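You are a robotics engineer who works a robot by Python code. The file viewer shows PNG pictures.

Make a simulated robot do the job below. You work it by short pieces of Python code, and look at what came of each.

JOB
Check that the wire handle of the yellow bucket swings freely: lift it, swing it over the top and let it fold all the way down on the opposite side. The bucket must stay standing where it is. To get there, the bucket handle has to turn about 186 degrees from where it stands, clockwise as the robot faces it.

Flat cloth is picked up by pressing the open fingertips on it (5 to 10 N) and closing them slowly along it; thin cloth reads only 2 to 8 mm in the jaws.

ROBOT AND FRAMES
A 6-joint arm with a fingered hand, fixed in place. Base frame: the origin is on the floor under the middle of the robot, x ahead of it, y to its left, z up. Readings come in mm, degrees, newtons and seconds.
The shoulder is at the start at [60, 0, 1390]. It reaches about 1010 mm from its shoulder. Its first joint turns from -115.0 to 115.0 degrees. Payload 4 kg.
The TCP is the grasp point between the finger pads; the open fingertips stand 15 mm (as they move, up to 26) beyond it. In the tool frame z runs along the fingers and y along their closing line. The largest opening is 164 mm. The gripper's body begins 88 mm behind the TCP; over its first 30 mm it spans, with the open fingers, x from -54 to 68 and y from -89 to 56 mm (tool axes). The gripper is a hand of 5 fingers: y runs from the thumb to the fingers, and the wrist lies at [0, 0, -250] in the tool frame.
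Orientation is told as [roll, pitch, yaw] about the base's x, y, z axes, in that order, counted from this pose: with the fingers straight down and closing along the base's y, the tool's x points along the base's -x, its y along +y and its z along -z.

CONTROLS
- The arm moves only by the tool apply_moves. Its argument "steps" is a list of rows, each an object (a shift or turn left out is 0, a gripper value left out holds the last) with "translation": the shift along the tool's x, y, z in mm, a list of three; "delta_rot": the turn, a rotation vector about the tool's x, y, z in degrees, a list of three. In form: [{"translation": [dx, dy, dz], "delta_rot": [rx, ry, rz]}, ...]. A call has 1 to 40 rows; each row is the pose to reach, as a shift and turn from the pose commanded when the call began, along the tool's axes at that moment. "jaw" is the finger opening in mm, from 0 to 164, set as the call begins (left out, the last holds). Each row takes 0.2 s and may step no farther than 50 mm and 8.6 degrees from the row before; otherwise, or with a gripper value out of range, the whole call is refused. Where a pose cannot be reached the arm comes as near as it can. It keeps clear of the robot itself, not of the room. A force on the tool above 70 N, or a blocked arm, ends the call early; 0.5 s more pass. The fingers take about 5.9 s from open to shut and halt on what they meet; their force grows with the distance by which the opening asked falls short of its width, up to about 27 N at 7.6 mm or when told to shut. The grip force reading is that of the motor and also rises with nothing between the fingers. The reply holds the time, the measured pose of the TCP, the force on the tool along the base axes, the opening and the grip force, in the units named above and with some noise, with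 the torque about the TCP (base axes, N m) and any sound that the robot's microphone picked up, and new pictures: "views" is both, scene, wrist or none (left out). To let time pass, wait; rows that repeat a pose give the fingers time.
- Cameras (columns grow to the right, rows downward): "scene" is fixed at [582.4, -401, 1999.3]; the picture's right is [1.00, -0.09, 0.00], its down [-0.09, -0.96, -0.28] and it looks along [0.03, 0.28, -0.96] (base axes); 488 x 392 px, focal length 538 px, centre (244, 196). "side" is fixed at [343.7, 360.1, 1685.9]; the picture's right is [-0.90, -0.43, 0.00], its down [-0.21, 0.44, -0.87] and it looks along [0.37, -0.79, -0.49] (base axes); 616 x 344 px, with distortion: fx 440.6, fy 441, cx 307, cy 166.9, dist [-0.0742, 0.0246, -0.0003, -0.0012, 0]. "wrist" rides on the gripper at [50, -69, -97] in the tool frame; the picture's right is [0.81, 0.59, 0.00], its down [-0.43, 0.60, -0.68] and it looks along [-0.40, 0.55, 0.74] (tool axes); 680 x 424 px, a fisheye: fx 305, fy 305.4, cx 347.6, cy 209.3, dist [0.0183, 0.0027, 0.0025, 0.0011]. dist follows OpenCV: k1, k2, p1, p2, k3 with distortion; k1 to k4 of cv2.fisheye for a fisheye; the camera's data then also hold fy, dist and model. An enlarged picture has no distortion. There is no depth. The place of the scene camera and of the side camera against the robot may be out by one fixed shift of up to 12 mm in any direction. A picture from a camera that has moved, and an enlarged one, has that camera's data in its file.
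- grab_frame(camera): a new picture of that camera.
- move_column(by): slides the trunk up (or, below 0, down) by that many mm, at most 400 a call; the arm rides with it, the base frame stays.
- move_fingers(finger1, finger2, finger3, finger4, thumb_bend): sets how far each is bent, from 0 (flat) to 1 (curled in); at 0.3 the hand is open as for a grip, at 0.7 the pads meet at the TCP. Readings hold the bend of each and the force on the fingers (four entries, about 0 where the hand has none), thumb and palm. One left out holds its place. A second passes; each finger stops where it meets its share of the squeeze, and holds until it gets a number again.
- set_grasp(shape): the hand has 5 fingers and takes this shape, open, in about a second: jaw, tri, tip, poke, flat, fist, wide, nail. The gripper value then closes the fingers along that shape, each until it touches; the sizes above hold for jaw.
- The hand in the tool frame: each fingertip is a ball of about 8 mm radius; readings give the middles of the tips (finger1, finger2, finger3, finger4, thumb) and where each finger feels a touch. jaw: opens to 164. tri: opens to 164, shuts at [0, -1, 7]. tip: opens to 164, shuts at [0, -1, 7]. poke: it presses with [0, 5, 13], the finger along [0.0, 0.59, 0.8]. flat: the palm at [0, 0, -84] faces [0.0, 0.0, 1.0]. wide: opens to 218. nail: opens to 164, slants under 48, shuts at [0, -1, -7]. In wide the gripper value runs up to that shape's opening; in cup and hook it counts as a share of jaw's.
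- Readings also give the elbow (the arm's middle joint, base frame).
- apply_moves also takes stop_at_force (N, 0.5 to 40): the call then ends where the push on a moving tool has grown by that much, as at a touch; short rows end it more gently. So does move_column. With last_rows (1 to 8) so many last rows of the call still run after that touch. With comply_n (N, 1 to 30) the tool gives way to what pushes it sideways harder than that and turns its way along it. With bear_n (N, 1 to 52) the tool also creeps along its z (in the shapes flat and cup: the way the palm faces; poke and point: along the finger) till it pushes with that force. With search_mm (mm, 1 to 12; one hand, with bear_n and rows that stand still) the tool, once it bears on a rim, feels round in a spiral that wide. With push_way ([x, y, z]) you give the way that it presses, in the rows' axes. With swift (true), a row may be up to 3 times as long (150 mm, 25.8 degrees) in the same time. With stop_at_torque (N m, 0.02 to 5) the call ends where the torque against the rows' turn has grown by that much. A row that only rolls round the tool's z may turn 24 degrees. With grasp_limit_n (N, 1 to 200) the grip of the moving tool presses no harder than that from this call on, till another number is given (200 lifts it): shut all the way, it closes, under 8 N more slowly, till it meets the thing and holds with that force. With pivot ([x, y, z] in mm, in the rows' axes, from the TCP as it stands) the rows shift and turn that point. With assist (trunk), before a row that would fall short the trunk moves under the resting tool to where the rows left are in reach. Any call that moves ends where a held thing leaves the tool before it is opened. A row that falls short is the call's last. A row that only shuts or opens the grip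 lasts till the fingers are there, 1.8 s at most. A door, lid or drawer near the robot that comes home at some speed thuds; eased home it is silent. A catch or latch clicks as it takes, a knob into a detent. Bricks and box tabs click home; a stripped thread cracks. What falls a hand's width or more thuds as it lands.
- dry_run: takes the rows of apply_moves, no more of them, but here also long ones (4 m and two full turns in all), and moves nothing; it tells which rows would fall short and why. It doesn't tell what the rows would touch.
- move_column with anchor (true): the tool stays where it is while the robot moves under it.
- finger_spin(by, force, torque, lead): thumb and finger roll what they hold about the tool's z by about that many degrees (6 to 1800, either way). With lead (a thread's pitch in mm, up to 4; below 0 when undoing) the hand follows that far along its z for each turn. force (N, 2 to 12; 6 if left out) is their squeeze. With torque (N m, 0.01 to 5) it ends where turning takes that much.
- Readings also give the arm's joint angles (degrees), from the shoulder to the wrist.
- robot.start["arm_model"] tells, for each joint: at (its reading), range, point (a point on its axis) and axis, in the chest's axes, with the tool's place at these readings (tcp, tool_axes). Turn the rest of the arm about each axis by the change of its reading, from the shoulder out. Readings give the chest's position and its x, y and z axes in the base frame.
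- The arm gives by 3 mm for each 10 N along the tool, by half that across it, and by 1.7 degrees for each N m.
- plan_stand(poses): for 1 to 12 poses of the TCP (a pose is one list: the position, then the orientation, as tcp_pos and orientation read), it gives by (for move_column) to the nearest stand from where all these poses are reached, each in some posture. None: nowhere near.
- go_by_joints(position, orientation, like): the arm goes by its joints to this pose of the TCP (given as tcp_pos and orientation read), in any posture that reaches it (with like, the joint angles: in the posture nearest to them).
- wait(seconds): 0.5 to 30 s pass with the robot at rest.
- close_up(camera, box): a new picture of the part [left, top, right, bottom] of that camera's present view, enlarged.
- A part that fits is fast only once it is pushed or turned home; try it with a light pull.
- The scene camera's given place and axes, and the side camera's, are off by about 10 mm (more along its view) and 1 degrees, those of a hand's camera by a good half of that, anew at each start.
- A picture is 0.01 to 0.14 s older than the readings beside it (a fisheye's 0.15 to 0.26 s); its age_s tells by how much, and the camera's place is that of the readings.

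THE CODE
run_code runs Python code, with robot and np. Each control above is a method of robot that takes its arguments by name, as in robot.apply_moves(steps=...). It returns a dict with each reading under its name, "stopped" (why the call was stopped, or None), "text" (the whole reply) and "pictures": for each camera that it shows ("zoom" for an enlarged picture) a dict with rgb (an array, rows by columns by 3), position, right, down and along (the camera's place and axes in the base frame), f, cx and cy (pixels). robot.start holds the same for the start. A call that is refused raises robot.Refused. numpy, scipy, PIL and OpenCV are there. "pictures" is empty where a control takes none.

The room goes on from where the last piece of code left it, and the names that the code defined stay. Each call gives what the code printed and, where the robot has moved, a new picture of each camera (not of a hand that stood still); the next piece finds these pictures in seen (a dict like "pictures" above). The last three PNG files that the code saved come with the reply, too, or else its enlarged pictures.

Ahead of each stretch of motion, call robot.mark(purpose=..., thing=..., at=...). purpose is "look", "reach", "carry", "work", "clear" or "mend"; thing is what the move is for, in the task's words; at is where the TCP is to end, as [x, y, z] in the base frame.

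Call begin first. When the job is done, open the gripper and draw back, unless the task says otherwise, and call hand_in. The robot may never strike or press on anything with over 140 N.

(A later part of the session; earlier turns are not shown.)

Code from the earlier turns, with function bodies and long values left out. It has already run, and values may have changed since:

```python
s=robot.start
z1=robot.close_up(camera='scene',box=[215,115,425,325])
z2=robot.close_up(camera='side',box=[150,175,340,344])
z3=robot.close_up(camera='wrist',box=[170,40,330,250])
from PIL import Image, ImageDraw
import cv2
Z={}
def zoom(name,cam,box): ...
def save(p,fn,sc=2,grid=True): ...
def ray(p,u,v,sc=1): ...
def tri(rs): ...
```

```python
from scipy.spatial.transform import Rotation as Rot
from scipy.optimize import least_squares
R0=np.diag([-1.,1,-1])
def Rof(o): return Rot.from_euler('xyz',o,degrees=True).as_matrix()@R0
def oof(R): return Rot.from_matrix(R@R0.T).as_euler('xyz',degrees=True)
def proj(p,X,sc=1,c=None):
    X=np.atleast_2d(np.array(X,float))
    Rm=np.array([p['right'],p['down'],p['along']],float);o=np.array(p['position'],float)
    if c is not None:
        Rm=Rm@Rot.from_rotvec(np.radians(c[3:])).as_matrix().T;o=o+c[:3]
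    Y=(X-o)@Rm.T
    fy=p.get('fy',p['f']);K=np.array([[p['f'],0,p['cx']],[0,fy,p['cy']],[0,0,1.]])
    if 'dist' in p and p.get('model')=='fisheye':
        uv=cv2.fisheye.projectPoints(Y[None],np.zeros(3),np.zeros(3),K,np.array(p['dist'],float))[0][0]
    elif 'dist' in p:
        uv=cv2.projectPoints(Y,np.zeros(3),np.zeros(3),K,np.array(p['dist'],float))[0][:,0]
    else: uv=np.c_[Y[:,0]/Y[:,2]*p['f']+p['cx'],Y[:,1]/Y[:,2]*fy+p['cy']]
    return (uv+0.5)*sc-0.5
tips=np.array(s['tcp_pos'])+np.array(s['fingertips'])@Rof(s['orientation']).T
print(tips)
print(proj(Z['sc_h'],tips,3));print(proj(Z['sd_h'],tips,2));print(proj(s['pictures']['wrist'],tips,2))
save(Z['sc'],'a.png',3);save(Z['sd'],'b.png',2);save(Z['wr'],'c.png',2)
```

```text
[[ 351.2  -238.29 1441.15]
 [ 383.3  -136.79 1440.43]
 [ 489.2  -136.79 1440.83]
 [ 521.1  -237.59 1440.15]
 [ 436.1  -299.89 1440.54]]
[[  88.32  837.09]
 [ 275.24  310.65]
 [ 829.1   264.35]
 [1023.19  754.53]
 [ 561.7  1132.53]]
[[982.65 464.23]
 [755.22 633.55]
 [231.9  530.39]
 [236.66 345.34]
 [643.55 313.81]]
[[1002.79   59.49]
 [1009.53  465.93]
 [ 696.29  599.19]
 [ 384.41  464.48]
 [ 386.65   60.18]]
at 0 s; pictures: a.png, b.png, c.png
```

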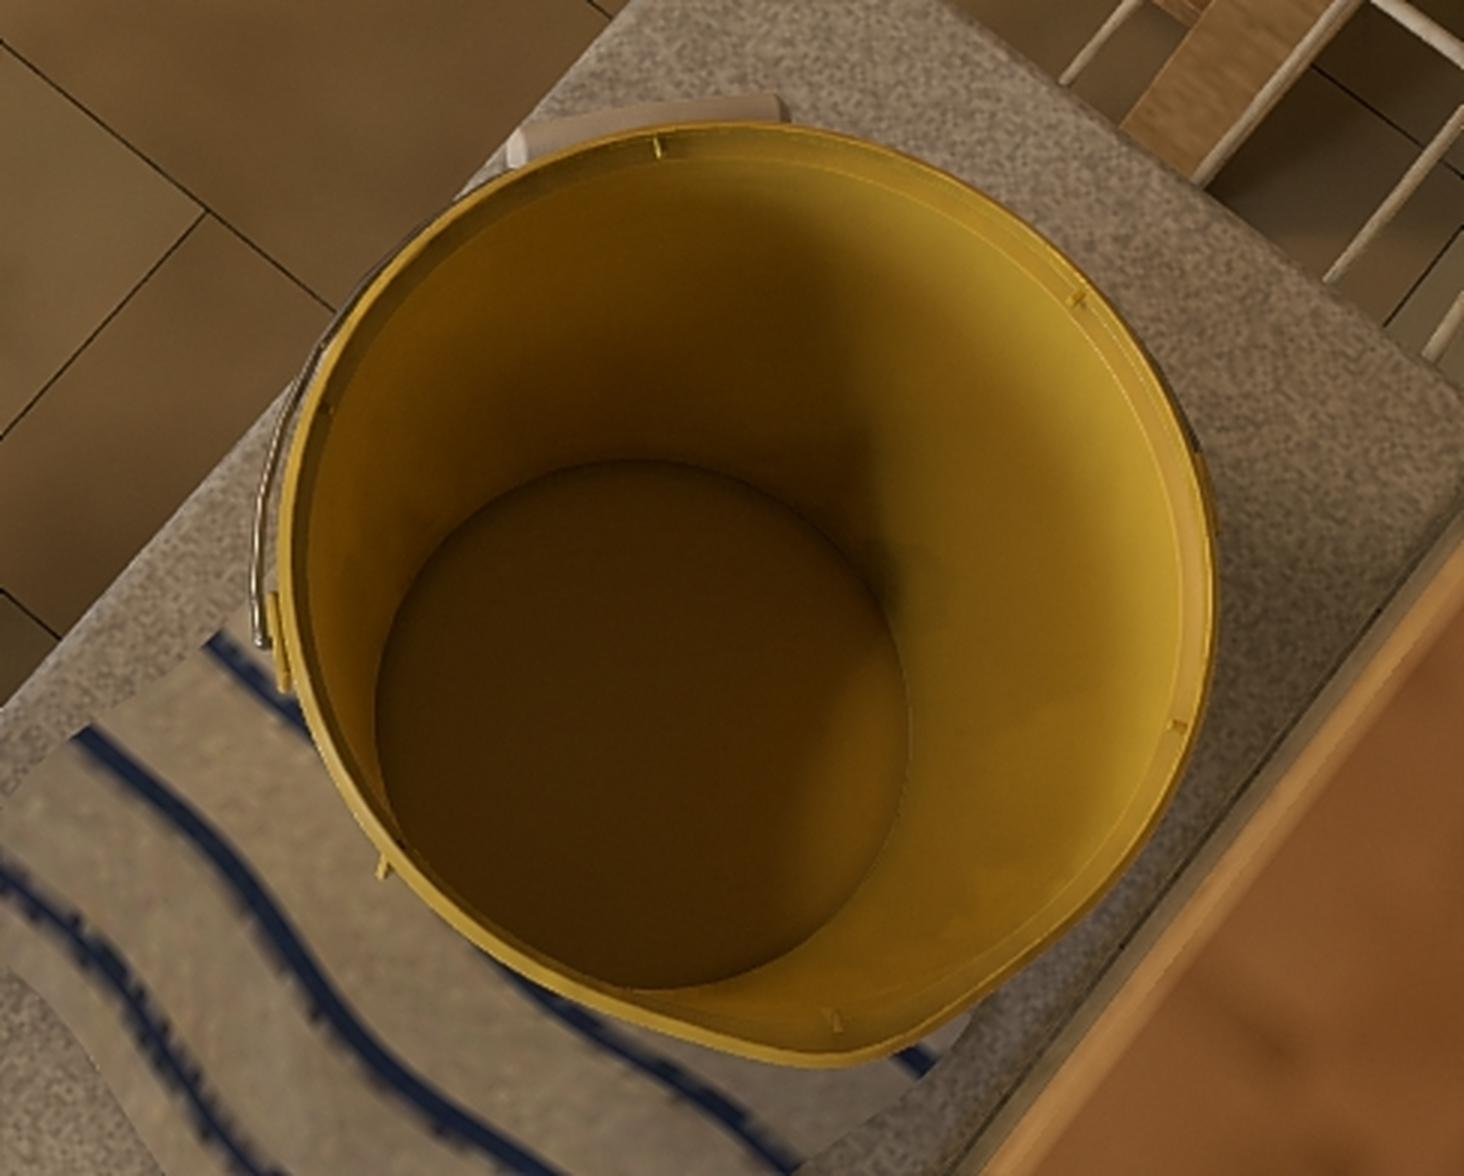

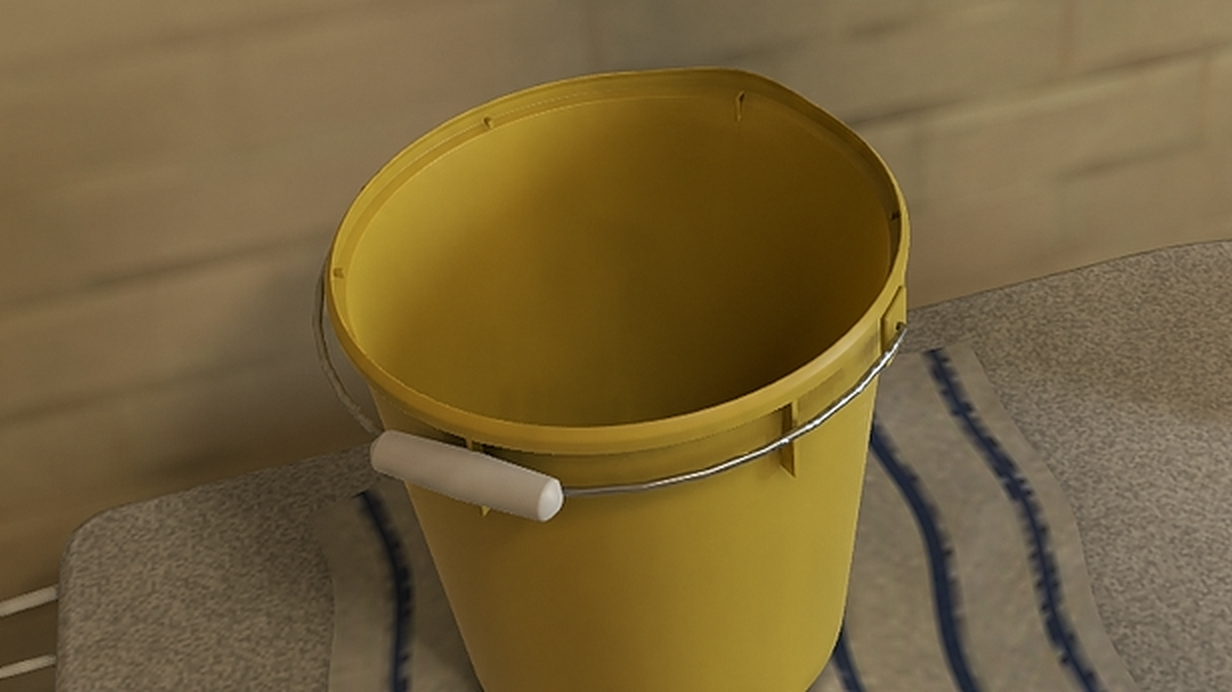

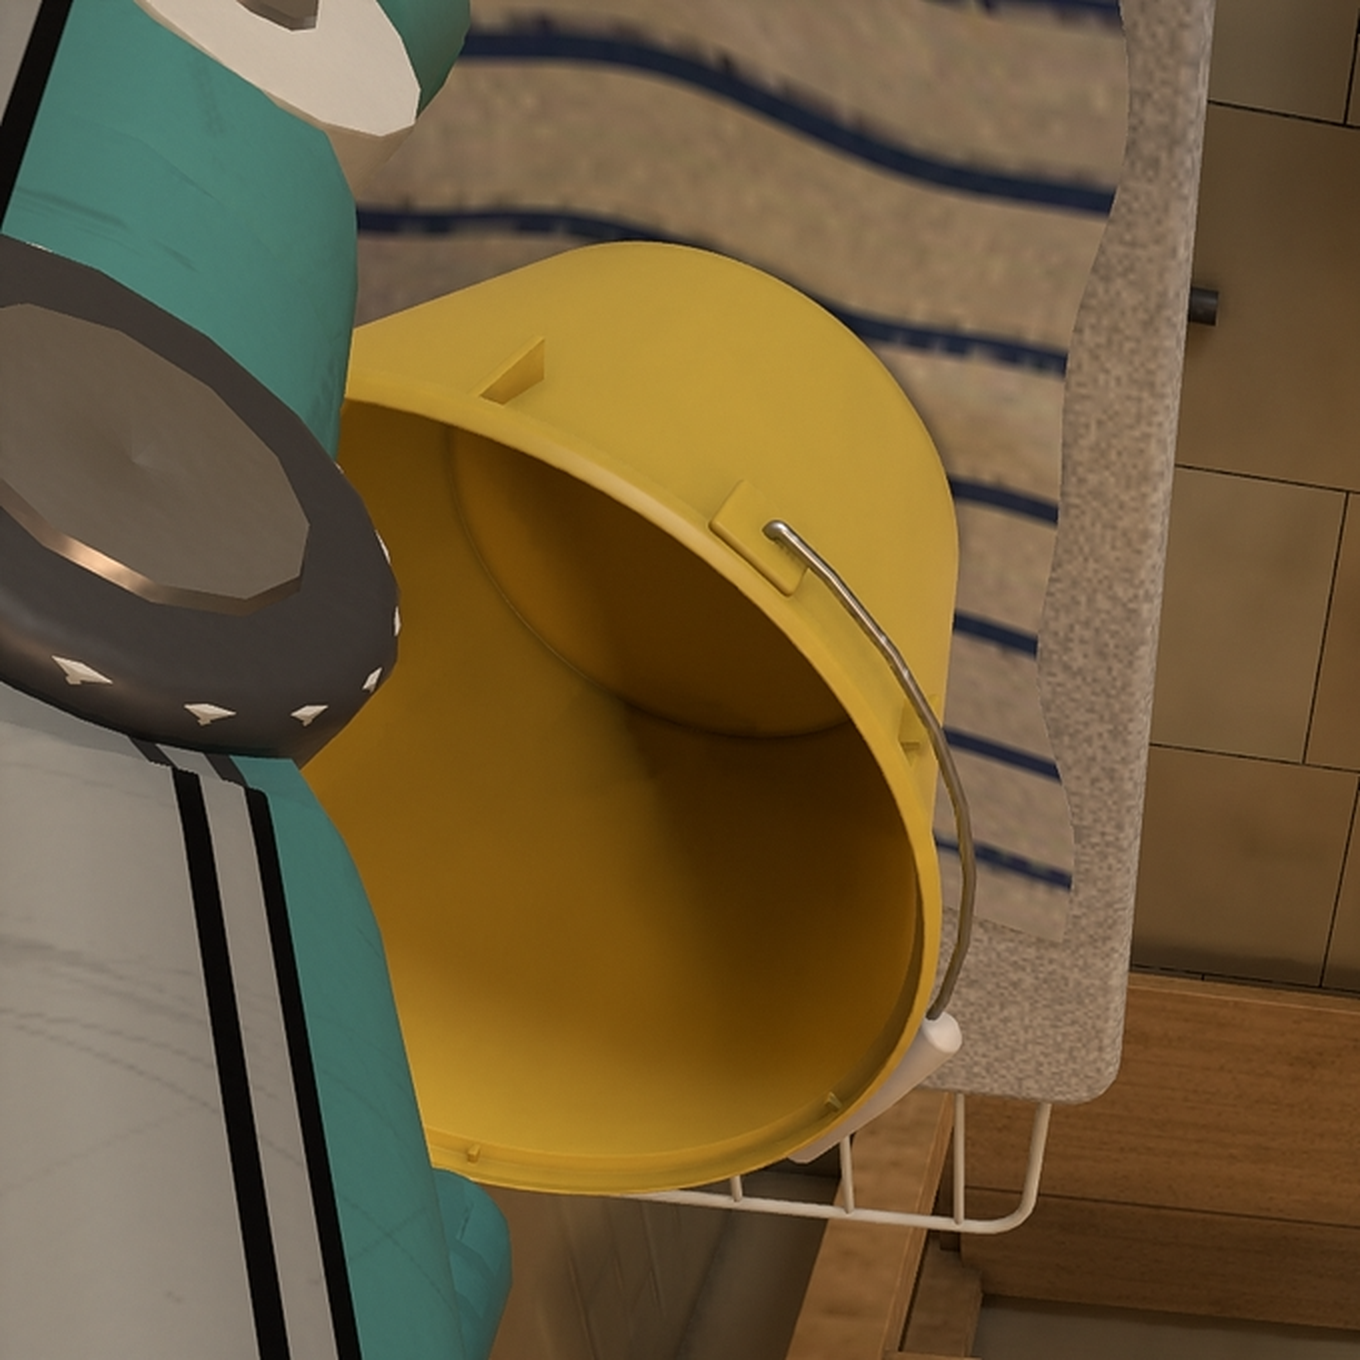

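```python
camof={'sc':0,'sd':1,'wr':2}
def camidx(n): return camof[n[:2]]
Z['wr_full']=s['pictures']['wrist']
known=[('sc_h',3,tips[2],(780,184)),('sc_h',3,tips[3],(968,668)),('sc_h',3,tips[4],(503,1038)),('sc_h',3,tips[0],(33,742)),
('sd_h',2,tips[2],(222,490)),('sd_h',2,tips[1],(766,588)),('sd_h',2,tips[0],(1000,417)),('sd_h',2,tips[4],(644,266)),('sd_h',2,tips[3],(220,298))]
# bucket params: cx,cy,yaw, zn,rn, zp,rp, Rg,zg,Lg
def bpts(b):
    cx,cy,yaw,zn,rn,zp,rp,Rg,zg,Lg=b
    a=np.array([np.cos(np.radians(yaw)),np.sin(np.radians(yaw)),0]);n=np.array([-a[1],a[0],0]);C=np.array([cx,cy,0.]);ez=np.array([0,0,1.])
    P={}
    for k in (0,60,-60,120,-120): P['n%d'%k]=C+zn*ez+rn*(np.cos(np.radians(k))*n-np.sin(np.radians(k))*a)
    P['piv']=C+zp*ez-rp*a;P['piv2']=C+zp*ez+rp*a
    P['gn']=C+zg*ez+Rg*n-Lg/2*a;P['gf']=C+zg*ez+Rg*n+Lg/2*a
    return P
bobs=[('sc',3,'n0',(659,149),1),('sc',3,'n-60',(1076,298),1),('sc',3,'n-120',(1177,725),1),('sc_p',2,'n60',(403,145),1),
('sd_f',2,'n-60',(480,269),1),('sd',2,'n-120',(488,122),1),('sd',2,'n120',(896,215),1),
('wr_p',2,'n0',(662,1273),1),('wr',2,'n-60',(473,1154),1),
('sc_p',2,'piv',(274,614),1),('wr_p',2,'piv',(565,240),1),('sd_p',2,'piv',(848,245),1),
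('sc_g',2,'gn',(5,420),2),('wr_p',2,'gn',(858,1146),1),('sd_g',2,'gn',(830,496),1),
('sc_g',2,'gf',(612,340),2),('sd_g',2,'gf',(348,356),2)]
fobs={'towelA':[('sc',3,(212,640)),('wr',2,(1064,364))],'towelB':[('sc',3,(82,733)),('wr',2,(1112,203))],
'k1':[('sc_p',2,(265,500)),('wr_p',2,(660,328)),('sd_p',2,(806,318))],
'k2':[('sc_p',2,(276,330)),('wr_p',2,(770,470)),('sd_p',2,(722,418))],
'k3':[('sc_p',2,(320,166)),('wr_p',2,(848,608)),('sd_p',2,(606,511))]}
fk=list(fobs)
f0=[tri([ray(Z[n],*uv,sc) for n,sc,uv in fobs[k]]) for k in fk];print(f0)
def err(n,sc,X,uv,cs):
    p=Z[n];d=np.linalg.norm(X-p['position'])
    return (proj(p,X,sc,cs[camidx(n)])[0]-uv)/sc/p['f']*d
def res(x):
    cs=x[:18].reshape(3,6);P=bpts(x[18:28]);F=x[28:].reshape(-1,3);r=[]
    r+=list(cs[0]/[10,10,12,.7,.7,.7]);r+=list(cs[1]/[10,12,10,.7,.7,.7]);r+=list(cs[2]/[3.5,3.5,3.5,.4,.4,.4])
    for n,sc,X,uv in known:r+=list(err(n,sc,X,uv,cs)/1.5)
    for n,sc,k,uv,w in bobs:r+=list(err(n,sc,P[k],uv,cs)/w/0.7)
    for k,X in zip(fk,F):
        for n,sc,uv in fobs[k]:r+=list(err(n,sc,X,uv,cs)/1.2)
    return np.array(r)
x0=np.r_[np.zeros(18),735,-200,6,1160,125,1145,140,140,1138,85,np.ravel([f[0] for f in f0])]
sol=least_squares(res,x0,loss='soft_l1');x=sol.x
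CS=x[:18].reshape(3,6);B=x[18:28]
print(CS);print(B);print(x[28:].reshape(-1,3));print(sol.fun)
print(np.sqrt(np.diag(np.linalg.inv(sol.jac.T@sol.jac)))[18:28]);print(bpts(B))
```

```text
[(array([ 567.98, -169.83,  954.85]), [11.0, 11.0]), (array([ 519.7 , -200.12,  964.91]), [10.3, 10.3]), (array([ 591.89, -197.32, 1144.91]), [10.3, 11.3, 5.7]), (array([ 595.46, -172.  , 1143.64]), [10.6, 11.5, 4.9]), (array([ 603.83, -147.57, 1141.65]), [11.0, 11.9, 4.4])]
[[  8.38  -8.67   1.21  -0.76  -0.26   0.52]
 [  3.57 -16.66 -12.24   0.51  -0.11  -0.3 ]
 [  0.32   1.09  -0.75   0.07   0.15  -0.08]]
[ 740.35 -212.13    4.24 1140.72  132.1  1131.78  143.17  142.62 1126.03
   83.26]
[[ 580.55 -169.86  898.56]
 [ 530.07 -200.47  897.02]
 [ 597.22 -205.21 1130.67]
 [ 600.43 -179.58 1130.5 ]
 [ 608.49 -155.05 1129.46]]
[ 0.84 -0.87  0.1  -1.08 -0.37  0.74  0.36 -1.39 -1.22  0.72 -0.15 -0.42
  0.09  0.31 -0.22  0.18  0.38 -0.2  -0.04 -0.41 -0.11  0.23  0.09  0.15
  0.31  0.01 -0.19 -0.19 -0.13  0.35 -0.36 -0.24  0.13 -0.13  0.84  0.35
  1.15 -0.18 -0.19 -0.23 -0.08  0.16 -0.52 -0.43 -0.44  0.35  0.28 -0.03
 -0.47  0.01 -0.42 -0.15 -0.22 -0.12  0.5   0.07 -0.15  0.09  0.72  0.08
  1.52  0.02  1.22 -0.37  0.18 -0.21 -1.91 -0.24  0.14 -0.71 -0.02  0.26
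  0.1   0.18  0.   -0.01 -0.   -0.01  0.01  0.07 -0.17  0.24  0.24  0.17
 -0.31  0.29  0.05  0.11 -0.31 -0.03 -0.68  0.86  0.08  0.39 -0.57  0.01]
[3.26 2.47 0.27 4.04 1.16 3.75 1.46 1.2  3.95 1.64]
{'n0': array([ 730.58,  -80.39, 1140.72]), 'n60': array([ 621.38, -154.72, 1140.72]), 'n-60': array([ 849.56, -137.8 , 1140.72]), 'n120': array([ 631.14, -286.46, 1140.72]), 'n-120': array([ 859.32, -269.54, 1140.72]), 'piv': array([ 597.57, -222.72, 1131.78]), 'piv2': array([ 883.13, -201.54, 1131.78]), 'gn': array([ 688.28,  -72.98, 1126.03]), 'gf': array([ 771.32,  -66.82, 1126.03])}
at 0 s; pictures: none, as the robot has not moved
```

```python
def cray(n,u,v,sc=1,p=None):
    p=p or Z[n];o,d=ray(p,u,v,sc);c=CS[camidx(n)]
    return o+c[:3],Rot.from_rotvec(np.radians(c[3:])).apply(d)
def atz(r,z): return r[0]+r[1]*(z-r[0][2])/r[1][2]
C=np.array([B[0],B[1],B[5]])
for z in (1145,1150,1155):
    print(z,[round(float(np.linalg.norm(atz(cray(n,u,v,sc),z)[:2]-C[:2])),1) for n,sc,u,v in [('sc',3,700,121),('sc',3,1000,204),('sc',3,1217,600),('sc',3,1140,852),('sc',3,278,560),('sc',3,840,1067),('sd',2,400,153),('sd',2,500,97),('sd',2,880,160),('sd',2,740,70),('wr',2,600,1194),('wr',2,860,1110),('wr',2,941,920)]])
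zoom('sd_s','side',[150,0,420,100]);save(Z['sd_s'],'a.png')
Z['sc_full']=robot.grab_frame(camera='scene')['pictures']['scene'];save(Z['sc_full'],'b.png',3)
Z['wr_full']=robot.grab_frame(camera='wrist')['pictures']['wrist'];save(Z['wr_full'],'c.png',2)
```

```text
1145 [138.1, 137.4, 137.0, 137.9, 137.0, 146.6, 139.9, 143.8, 137.3, 152.3, 140.2, 138.8, 137.2]
1150 [136.2, 135.2, 135.5, 137.2, 137.0, 146.8, 134.5, 136.6, 134.4, 145.2, 135.1, 136.9, 138.1]
1155 [134.2, 132.9, 134.1, 136.6, 137.0, 147.1, 129.4, 129.4, 131.8, 138.2, 130.1, 135.2, 139.0]
at 0 s; pictures: a.png, b.png, c.png
```

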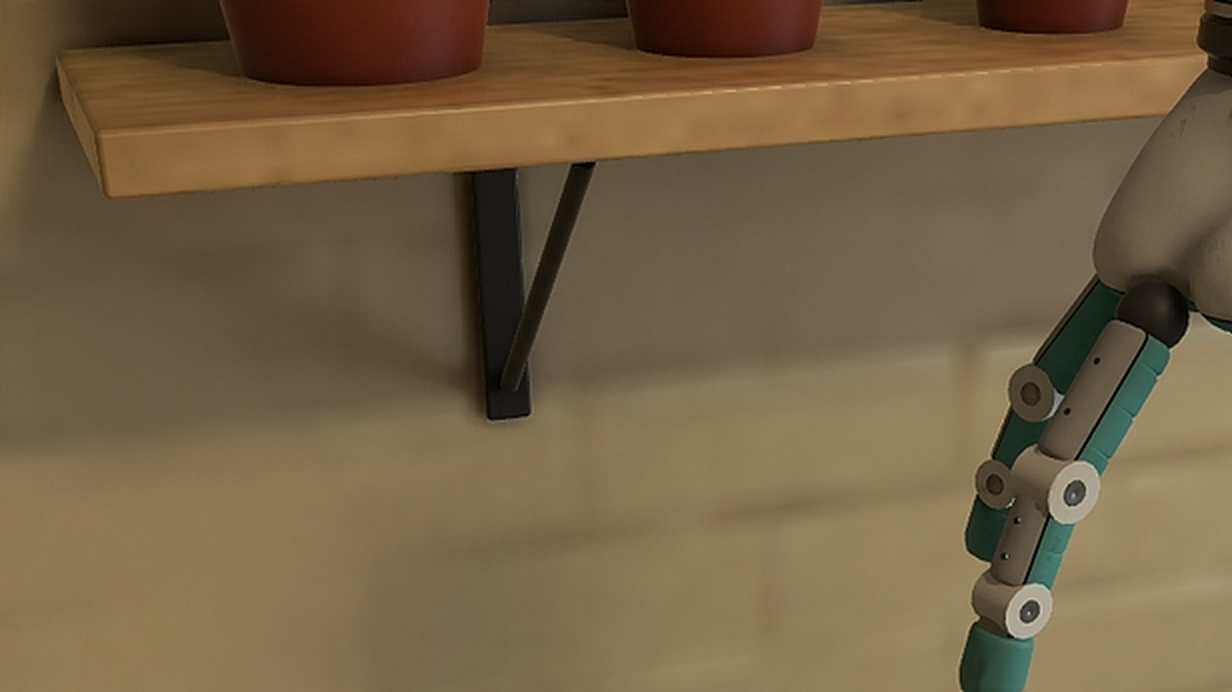

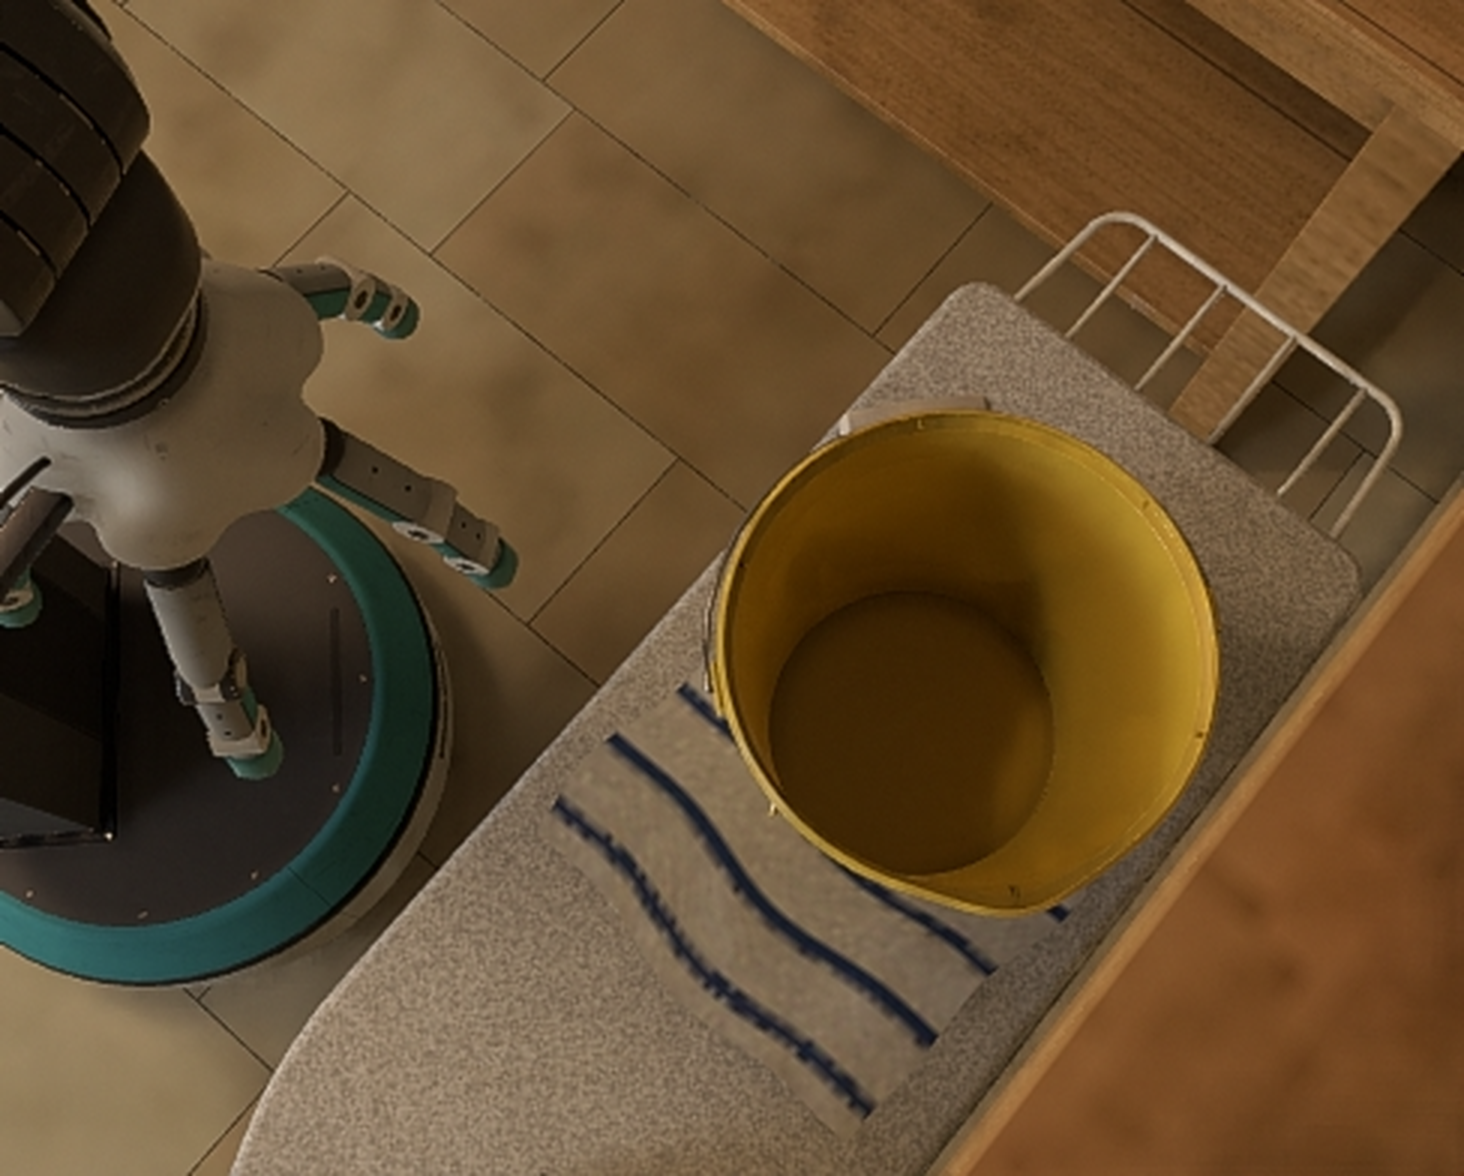

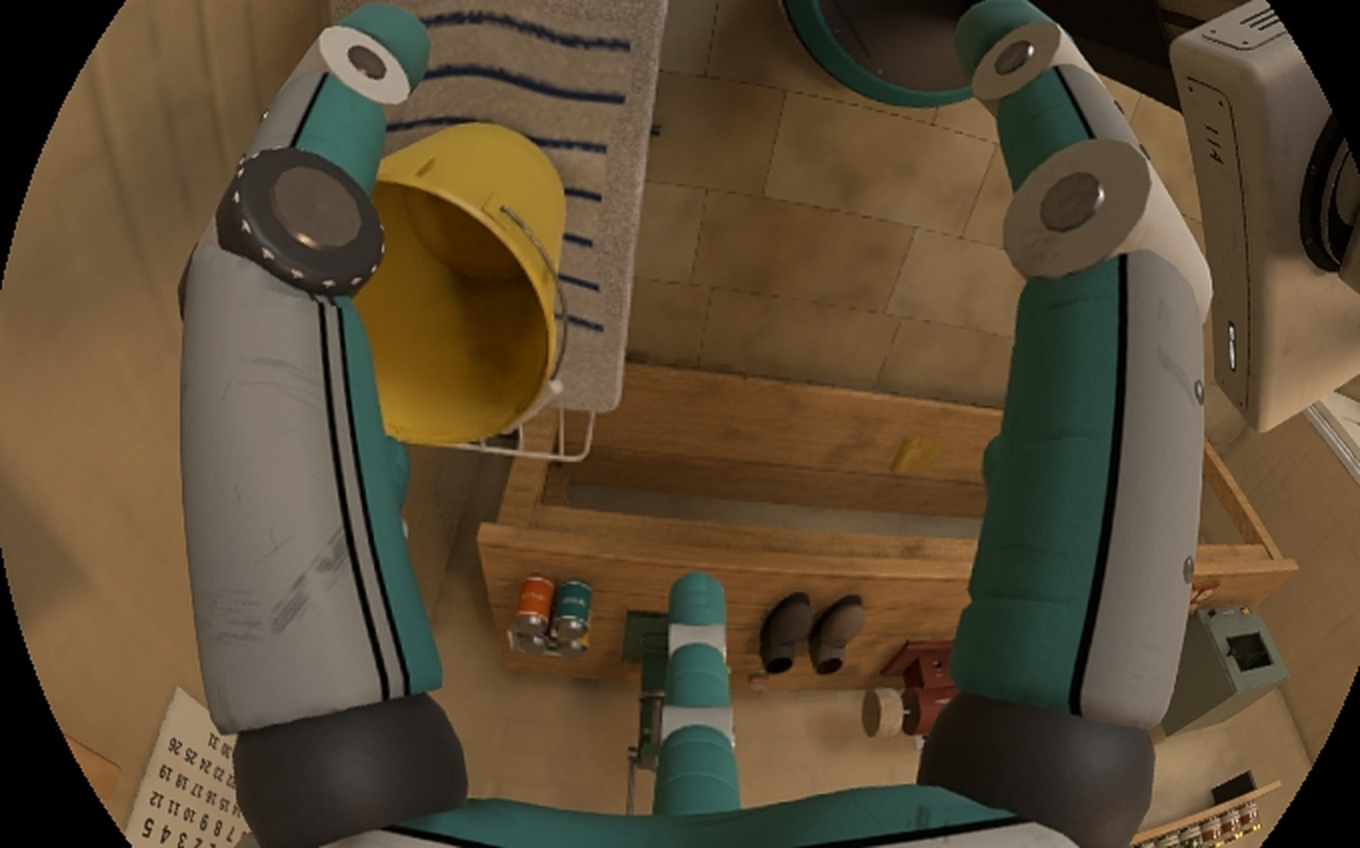

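```python
def plane(r1,r2):
    n=np.cross(r1[1],r2[1]);n/=np.linalg.norm(n);return n,n@r1[0]
def hit(r,pl): return r[0]+r[1]*(pl[1]-pl[0]@r[0])/(pl[0]@r[1])
pl=plane(cray('sc_full',1463,485,3),cray('sc_full',930,1175,3))
print('shelf low edge',hit(cray('sd_s',107,197,2),pl),hit(cray('sd_s',1170,116,2),pl))
pl2=plane(cray('sc_full',1463,535,3),cray('sc_full',972,1175,3))
print('shelf top edge',hit(cray('sd_s',101,132,2),pl2),hit(cray('sd_s',1190,57,2),pl2))
print('board rear',atz(cray('sc_full',1340,622,3),897),atz(cray('sc_full',930,1160,3),897),atz(cray('sd',100,513,2),897),atz(cray('sd',910,308,2),897))
print('board front',atz(cray('sc_full',945,300,3),897),atz(cray('sc_full',600,690,3),897))
for z in (1450,1500,1550,1700,1800): print(z,atz(cray('sc_full',1463,485,3),z),atz(cray('sc_full',930,1175,3),z),'|',atz(cray('sd_s',107,197,2),z),atz(cray('sd_s',1170,116,2),z))
print(hit(cray('sd_s',107,197,2),pl))
zoom('wr_s','wrist',[10,330,130,424]);save(Z['wr_s'],'a.png',1)
```

```text
shelf low edge [ 862.47 -233.37 1520.03] [ 548.51 -546.42 1520.07]
shelf top edge [ 865.38 -238.7  1541.6 ] [ 545.01 -557.34 1542.66]
board rear [1047.8 -158.2  897. ] [ 717.94 -492.12  897.  ] [1063.05 -129.55  897.  ] [ 710.96 -487.59  897.  ]
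board front [797.93 111.11 897.  ] [ 523.56 -165.85  897.  ]
1450 [ 872.52 -237.15 1450.  ] [ 653.7  -455.33 1450.  ] | [1097.31 -496.29 1450.  ] [ 640.32 -952.4  1450.  ]
1500 [ 846.93 -252.82 1500.  ] [ 647.98 -451.19 1500.  ] | [ 929.64 -308.56 1500.  ] [ 574.81 -662.7  1500.  ]
1550 [ 821.34 -268.49 1550.  ] [ 642.27 -447.04 1550.  ] | [ 761.96 -120.84 1550.  ] [ 509.29 -373.01 1550.  ]
1700 [ 744.57 -315.49 1700.  ] [ 625.13 -434.6  1700.  ] | [ 258.93  442.34 1700.  ] [ 312.76  496.06 1700.  ]
1800 [ 693.4  -346.83 1800.  ] [ 613.7 -426.3 1800. ] | [ -76.43  817.79 1800.  ] [ 181.73 1075.45 1800.  ]
[ 862.47 -233.37 1520.03]
at 0 s; pictures: a.png
```

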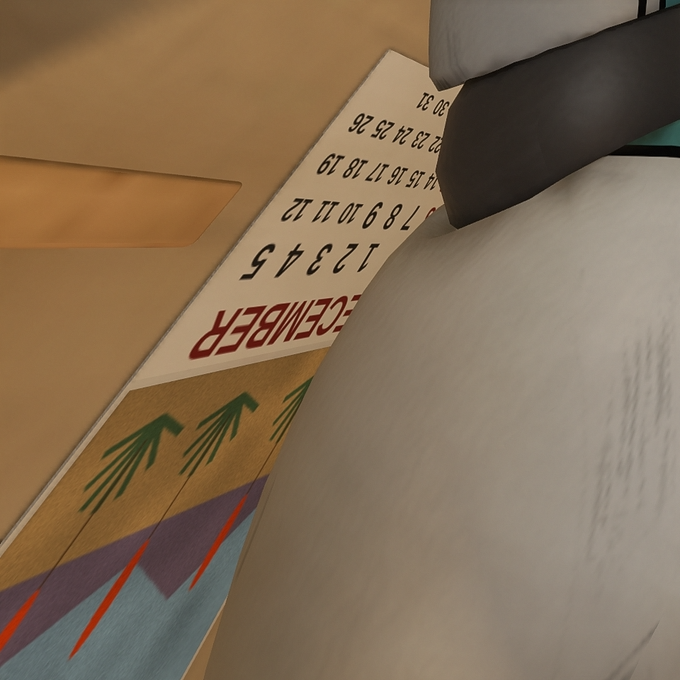

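```python
Z['sd_full']=s['pictures']['side']
print('shelf back',atz(cray('sd_s',58,52,2),1542),atz(cray('sd_s',60,92,2),1520))
print('calendar',tri([cray('sd_full',53,180,2),cray('wr_s',390,50,1)]))
print('shelf corner',tri([cray('sd_s',107,197,2),cray('wr_s',242,183,1)]))
obsj={0:[(0,(978,185),1),(2,(335,236),-1),(1,(723,291),1),(3,(275,97),-1)],1:[(0,(1004,334),1),(2,(273,398),-1),(1,(729,473),1),(3,(225,223),-1)]}
ang=np.radians([-18,54,126,198,270])
T0=np.array(s['tcp_pos']);Rs=Rof(s['orientation'])
for j in (0,1):
    def rj(v):
        r=[]
        for f,uv,sg in obsj[j]:
            e=np.array([np.cos(ang[f]),np.sin(ang[f]),0]);t=np.array([-e[1],e[0],0])
            X=T0+Rs@(v[0]*e+sg*v[2]*t+[0,0,v[1]]);r+=list(err('sd_h',2,X,uv,CS))
        return r
    so=least_squares(rj,[70,-40,10]);print(j,so.x,so.fun)
def rb(v):
    r=[]
    for n,sc,f,uv in [('sd_full',2,1,(900,112)),('sd_full',2,2,(807,105)),('sc_h',3,4,(342,660)),('sc_h',3,3,(625,435))]:
        e=np.array([np.cos(ang[f]),np.sin(ang[f]),0]);r+=list(err(n,sc,T0+Rs@(v[0]*e+[0,0,v[1]]),uv,CS))
    return r
so=least_squares(rb,[40,-90]);print(so.x,so.fun)
```

```text
shelf back [1010.32 -381.8  1542.  ] [1035.05 -405.95 1520.  ]
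calendar (array([1218.24, -170.72, 1381.77]), [0.5, 0.5])
shelf corner (array([ 862.77, -233.68, 1519.86]), [0.1, 0.1])
0 [ 73.5  -46.36   8.82] [ 0.49  0.5   0.56 -0.35  0.45 -0.1   0.24  0.17]
1 [ 84.81 -14.99   8.18] [ 0.43  0.45  0.56 -0.26  0.34  0.15  0.32 -0.15]
[ 46.92 -88.01] [ 0.41  1.75 -0.64 -0.98 -1.71 -0.67 -0.55  0.18]
at 0 s; pictures: none, as the robot has not moved
```

```python
YAW=B[2];RG=float(np.hypot(B[7],B[8]-B[5]))
av=np.array([np.cos(np.radians(YAW)),np.sin(np.radians(YAW)),0]);nv=np.array([-av[1],av[0],0]);ez=np.array([0,0,1.])
def fchain(t):
    a=np.radians(np.array([33,19.8,13.3])*(1-t)+np.array([-4,-31,-44])*t);L=[54,33.3,22.6]
    P=[np.array([44.,-91.7])]
    for l,q in zip(L,a):P.append(P[-1]+l*np.array([np.sin(q),np.cos(q)]))
    return np.array(P)
tt=np.linspace(-0.6,1.05,200);rr=np.array([fchain(t)[-1,0] for t in tt])
def hand(g,side=119):
    out=[]
    for f in range(5):
        rho=side if f in(0,3) else (g+16)/2
        P=fchain(np.interp(-rho,-rr,tt));Q=np.vstack([np.linspace(P[i],P[i+1],10) for i in range(3)])
        out.append(np.c_[Q[:,0]*np.cos(ang[f]),Q[:,0]*np.sin(ang[f]),Q[:,1]])
    return np.array(out)
def Rphi(phi): return Rof([phi-90,0,YAW])
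def arc(th,r=None): return C+(r or RG)*(np.cos(np.radians(th))*nv+np.sin(np.radians(th))*ez)
aa=np.radians(np.arange(0,360,1.))
def ring(r,z,sp=10):
    d=np.degrees(np.abs(aa-np.pi));rr_=r+sp*np.exp(-(d/15)**2)
    return np.array([C[0],C[1],z])+rr_[:,None]*(np.cos(aa)[:,None]*nv+np.sin(aa)[:,None]*av)
from scipy.spatial import cKDTree
def mkb(): return cKDTree(np.vstack([ring(136.5,1149),ring(136.5,1142),ring(132,1151)]+[ring(127-(1135-z)*.12,z,max(0,10-(1150-z)*.2)) for z in range(1040,1140,4)]))
BT=mkb()
def clear(T,R,g):
    H=hand(g)@R.T+T
    return np.array([BT.query(h)[0].min()-8.5 for h in H])
def gripd(T,R,g,th):
    H=hand(g)@R.T+T-arc(th);a=np.clip(H@av,-38,38)
    return (np.linalg.norm(H-a[...,None]*av,axis=2)-8.5-10).min(1)
def shelfd(T,R):
    W=T-250*R[:,2];return np.hypot(max(0,(1095-(W[0]-W[1]))/2**.5),max(0,1520-W[2]))
def poseL(thL,rL,phi,g):
    R=Rphi(phi);tp=hand(g)[1,-1].copy();tp[0]=0
    return arc(thL,rL)-R@tp,R
def poseG(th,phi,off=(0,-1,-8)):
    R=Rphi(phi);return arc(th)-R@np.array(off,float),R
G0=60
Ts,Rs0=poseL(-12,151.5,40,G0);print(Ts,oof(Rs0))
for d in (60,40,30,20,10,0): 
    T=Ts+d*(np.cos(np.radians(28))*nv+np.sin(np.radians(28))*ez);print(d,clear(T,Rs0,G0),gripd(T,Rs0,G0,-2.5))
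for thL in (-8,-4,0,4,8,12,16):
    T,R=poseL(thL,150.5,40,G0);print(thL,clear(T,R,G0),gripd(T,R,G0,thL+6.5))
for th,phi in [(30,42),(60,55),(90,66),(110,68),(130,68),(150,68),(160,68),(165,68),(168,68)]:
    T,R=poseG(th,phi);print(th,T,clear(T,R,13),gripd(T,R,13,th),shelfd(T,R))
cmdT=np.array(s['tcp_pos'],float);cmdR=Rof([0,0,0])
def rows(poses):
    return [{'translation':[float(v) for v in cmdR.T@(T-cmdT)],'delta_rot':[float(v) for v in Rot.from_matrix(cmdR.T@R).as_rotvec(degrees=True)]} for T,R in poses]
Tp=Ts+45*(np.cos(np.radians(35))*nv+np.sin(np.radians(35))*ez)
print(robot.dry_run(steps=rows([(Tp,Rs0),(Ts,Rs0),poseL(4,150,40,G0),poseL(16,150,40,G0)]+[poseG(*a) for a in [(30,42),(60,55),(90,66),(110,68),(130,68),(150,68),(165,68)]]))['text'])
```

```text
[ 730.    -72.6  1133.46] [-50.     0.     4.24]
60 [80.58 58.79 58.79 80.58 29.58] [91.5  40.14 40.14 91.5  38.89]
40 [63.14 45.03 45.03 63.14 13.48] [80.78 22.92 22.92 80.78 27.78]
30 [54.59 39.79 39.79 54.59  7.6 ] [75.79 15.47 15.47 75.79 24.7 ]
20 [46.17 34.6  34.6  46.17  6.84] [70.72  9.66  9.66 70.72 23.82]
10 [37.87 26.47 26.47 37.87 11.56] [65.36  6.63  6.63 65.36 25.26]
0 [29.73 18.36 18.36 29.73 17.22] [60.11  7.07  7.07 60.11 28.83]
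-8 [36.69 18.01 18.01 36.69 21.36] [66.44 -0.16 -0.16 66.44 33.35]
-4 [44.9  17.27 17.27 44.9  26.21] [67.01 -0.16 -0.16 67.01 32.83]
0 [53.53 10.22 10.22 53.53 33.67] [67.62 -0.16 -0.16 67.62 32.42]
4 [62.39  6.83  6.83 62.39 42.58] [68.29 -0.16 -0.16 68.29 32.13]
8 [71.38  6.23  6.23 71.38 52.29] [69.03 -0.16 -0.16 69.03 31.95]
12 [80.28 10.28 10.28 80.28 62.42] [69.82 -0.16 -0.16 69.82 31.9 ]
16 [89.   17.71 17.71 89.   72.78] [70.63 -0.16 -0.16 70.63 31.97]
30 [ 731.6   -94.12 1197.05] [75.44 23.89 23.89 75.44 50.38] [49.43  1.87  1.87 49.43  3.15] 365.90151974990243
60 [ 735.35 -144.72 1248.27] [120.03  90.12  90.12 120.03 118.89] [49.43  1.87  1.87 49.43  3.15] 269.0571854387638
90 [ 740.52 -214.46 1266.8 ] [133.88 145.67 145.67 133.88 152.7 ] [49.43  1.87  1.87 49.43  3.15] 177.7667141684594
110 [ 744.11 -262.88 1258.11] [123.61 121.32 121.32 123.61 117.64] [49.43  1.87  1.87 49.43  3.15] 136.52629838704382
130 [ 747.29 -305.69 1233.33] [104.37  77.59  77.59 104.37  76.12] [49.43  1.87  1.87 49.43  3.15] 114.63852093834815
150 [ 749.64 -337.47 1195.36] [81.84 29.53 29.53 81.84 32.24] [49.43  1.87  1.87 49.43  3.15] 120.31437344415976
160 [ 750.42 -347.95 1172.81] [71.04  6.16  6.16 71.04 12.8 ] [49.43  1.87  1.87 49.43  3.15] 134.2233887821704
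165 [ 750.7  -351.69 1160.93] [64.51  0.56  0.56 64.51  4.92] [49.43  1.87  1.87 49.43  3.15] 143.23750990936512
168 [ 750.83 -353.43 1153.66] [60.   -4.1  -4.1  60.    3.83] [49.43  1.87  1.87 49.43  3.15] 149.1558062024443
every row is in reach
fingertips at the last pose, as now bent (base frame): [[667.0, -387.0, 1165.0], [692.0, -291.0, 1127.0], [798.0, -283.0, 1127.0], [837.0, -374.0, 1165.0], [756.0, -438.0, 1188.0]]
at 0 s; pictures: scene, wrist, side
```

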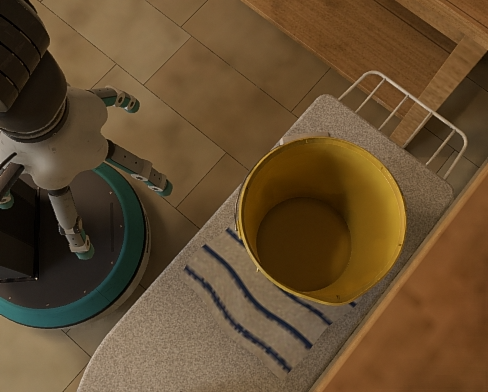

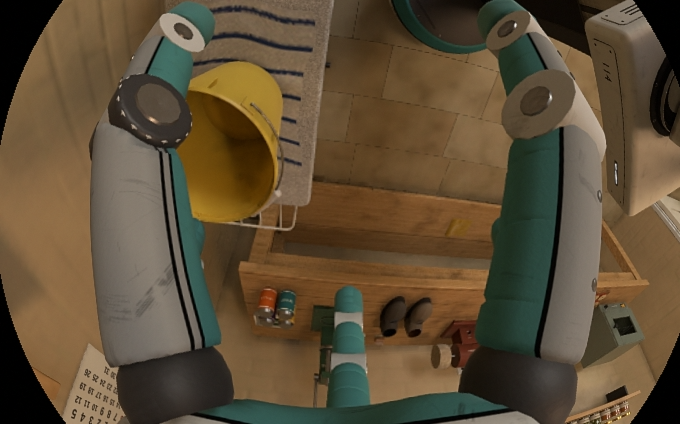

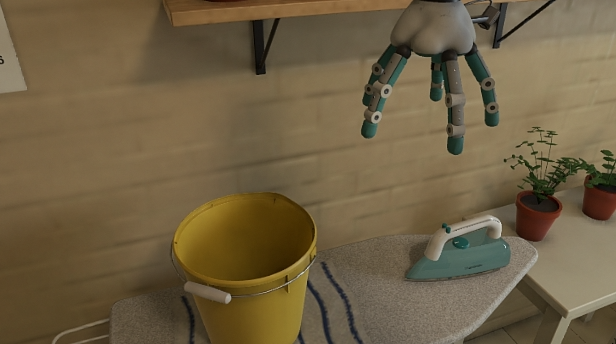

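```python
G0=66
Ts,Rs0=poseL(-12.5,151.5,40,G0)
ud=np.cos(np.radians(35))*nv+np.sin(np.radians(35))*ez
Tp=Ts+50*ud
def bez(P,u):
    P=[np.array(p,float) for p in P]
    while len(P)>1:P=[(1-u)*a+u*b for a,b in zip(P,P[1:])]
    return P[0]
def slerp(Ra,Rb,u): return Ra@Rot.from_rotvec(u*Rot.from_matrix(Ra.T@Rb).as_rotvec()).as_matrix()
sm=lambda u:u*u*(3-2*u)
def go(poses,**kw):
    global cmdT,cmdR,last
    r=robot.apply_moves(steps=rows(poses),**kw);last=r
    if r['stopped'] is None: cmdT,cmdR=poses[-1][0].copy(),poses[-1][1].copy()
    else: cmdT,cmdR=np.array(r['tcp_pos'],float),Rof(r['orientation'])
    print(r['text']);print('aim',poses[-1][0],oof(poses[-1][1]));return r
N=19
path=[(bez([cmdT,Tp+95*ud+[-15,0,25],Tp],sm(i/N)),slerp(cmdR,Rs0,sm(i/N))) for i in range(1,N+1)]
cl=[clear(T,R,max(G0,164-27*0.2*i)).min() for i,(T,R) in enumerate(path)]
print(np.array(cl));d=robot.dry_run(steps=rows(path))['text'];print(d)
if min(cl)>15 and 'every row' in d:
    robot.mark(purpose='reach',thing='wire handle of the yellow bucket',at=[float(v) for v in Ts])
    print(robot.set_grasp(shape='tri')['text'])
    r=go(path,jaw=G0)
```

```text
[302.21 290.91 271.02 246.88 220.54 193.83 168.26 145.34 126.12 110.98
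  99.46  87.02  72.95  60.69  50.1   41.21  34.17  29.14  26.43]
every row is in reach
fingertips at the last pose, as now bent (base frame): [[643.0, -63.0, 1180.0], [670.0, 4.0, 1102.0], [776.0, 12.0, 1102.0], [812.0, -51.0, 1179.0], [731.0, -97.0, 1227.0]]
time: 0.9
tcp_pos: [435.8, -210.2, 1447.2]
orientation: [0.1, 0.1, 0.0]
contact_force: [-0.1, 0.5, -1.1]
wrist_torque: [0.01, -0.01, 0.0]
finger_gap: 163.9
grip_force: 0.1
shape: tri
bend: [0.0, 0.3, 0.3, 0.0, 0.24]
finger forces: [0.1, 0.0, 0.1, 0.1, 0.0, 0.0]
fingertips: [[112.1, -36.3, -10.9], [52.8, 73.1, 7.2], [-53.1, 73.1, 6.8], [-111.6, -36.0, -9.4], [0.0, -90.0, 6.8]]
joint angles: [29.3, -2.0, 0.0, 104.2, 0.0, 77.9, -119.3]
elbow: [82.4, -11.2, 1745.9]
trunk travel left (down, up): [-918.0, 72.0]
chest position: [0.6, 0.9, 1389.7]
chest axes: [[1.0, 0.0, -0.0007], [0.0, 1.0, -0.0003], [0.0007, 0.0003, 1.0]]
time: 5.8
tcp_pos: [725.9, -33.8, 1162.7]
orientation: [-49.8, 0.3, 4.1]
contact_force: [-0.2, -0.1, 0.2]
wrist_torque: [-0.01, 0.04, 0.0]
finger_gap: 65.9
grip_force: 0.1
shape: tri
bend: [0.0, 0.54, 0.54, 0.0, 0.54]
finger forces: [0.0, 0.1, 0.1, 0.0, 0.0, 0.0]
fingertips: [[112.8, -37.1, -10.5], [24.3, 32.8, 5.9], [-24.0, 33.1, 6.0], [-113.0, -36.3, -10.9], [0.0, -40.4, 7.5]]
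joint angles: [-13.4, 58.8, 0.0, 68.4, -51.9, 73.0, -55.4]
elbow: [373.8, 73.3, 1540.2]
joints allow a turn about the tool's z of: [220.0, -110.0]
trunk travel left (down, up): [-918.0, 72.0]
chest position: [2.5, 1.6, 1389.8]
chest axes: [[1.0, 0.0, -0.0022], [0.0, 1.0, -0.0013], [0.0022, 0.0013, 1.0]]
aim [ 727.1   -33.4  1162.88] [-50.     0.     4.24]
at 6 s; pictures: scene, wrist, side
```

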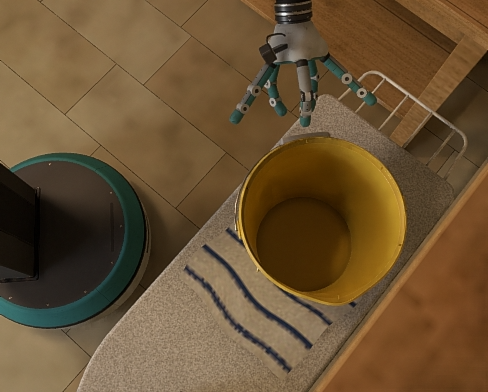

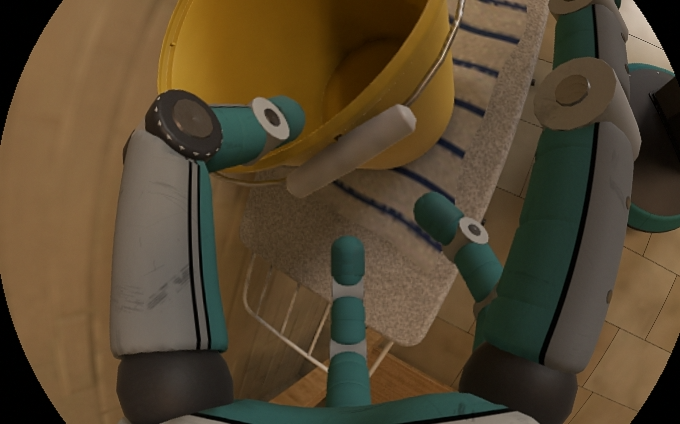

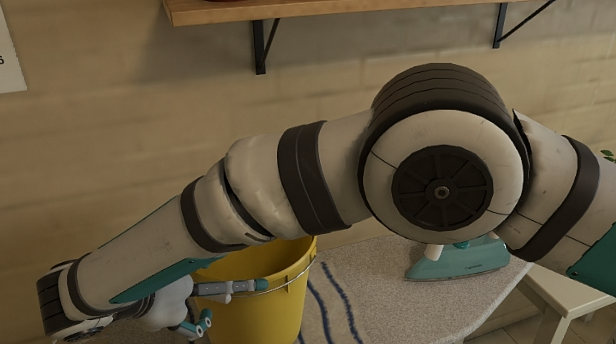

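```python
def toolc(r):
    # wrist correction carried with the tool
    Rn=Rof(r['orientation'])@Rs.T
    return np.r_[Rn@CS[2][:3],Rn@CS[2][3:]]
def overlay(p,c,fn,th,r,sc=2):
    im=Image.fromarray(p['rgb']).resize((p['rgb'].shape[1]*sc,p['rgb'].shape[0]*sc),Image.LANCZOS);d=ImageDraw.Draw(im)
    def dots(X,col,q=3):
        for u,v in proj(p,X,sc,c): d.ellipse([u-q,v-q,u+q,v+q],outline=col)
    dots(ring(136,1150)[::3],'cyan',1)
    dots([arc(th)+k*av for k in(-41.6,0,41.6)],'red',5)
    dots([bpts(B)[k] for k in ('piv','piv2','n0','n60','n-60','n120','n-120')],'magenta',4)
    dots(np.array(r['tcp_pos'])+np.array(r['fingertips'])@Rof(r['orientation']).T,'white',4)
    im.save(fn)
r1=last
zoom('wr_2','wrist',[230,0,500,280]);overlay(Z['wr_2'],toolc(last),'a.png',-2.3,last)
zoom('sc_2','scene',[220,40,390,170]);overlay(Z['sc_2'],CS[0],'b.png',-2.3,last,3)
zoom('sd_2','side',[150,255,310,344]);overlay(Z['sd_2'],CS[1],'c.png',-2.3,last)
```

```text
at 6 s; pictures: a.png, b.png, c.png
```

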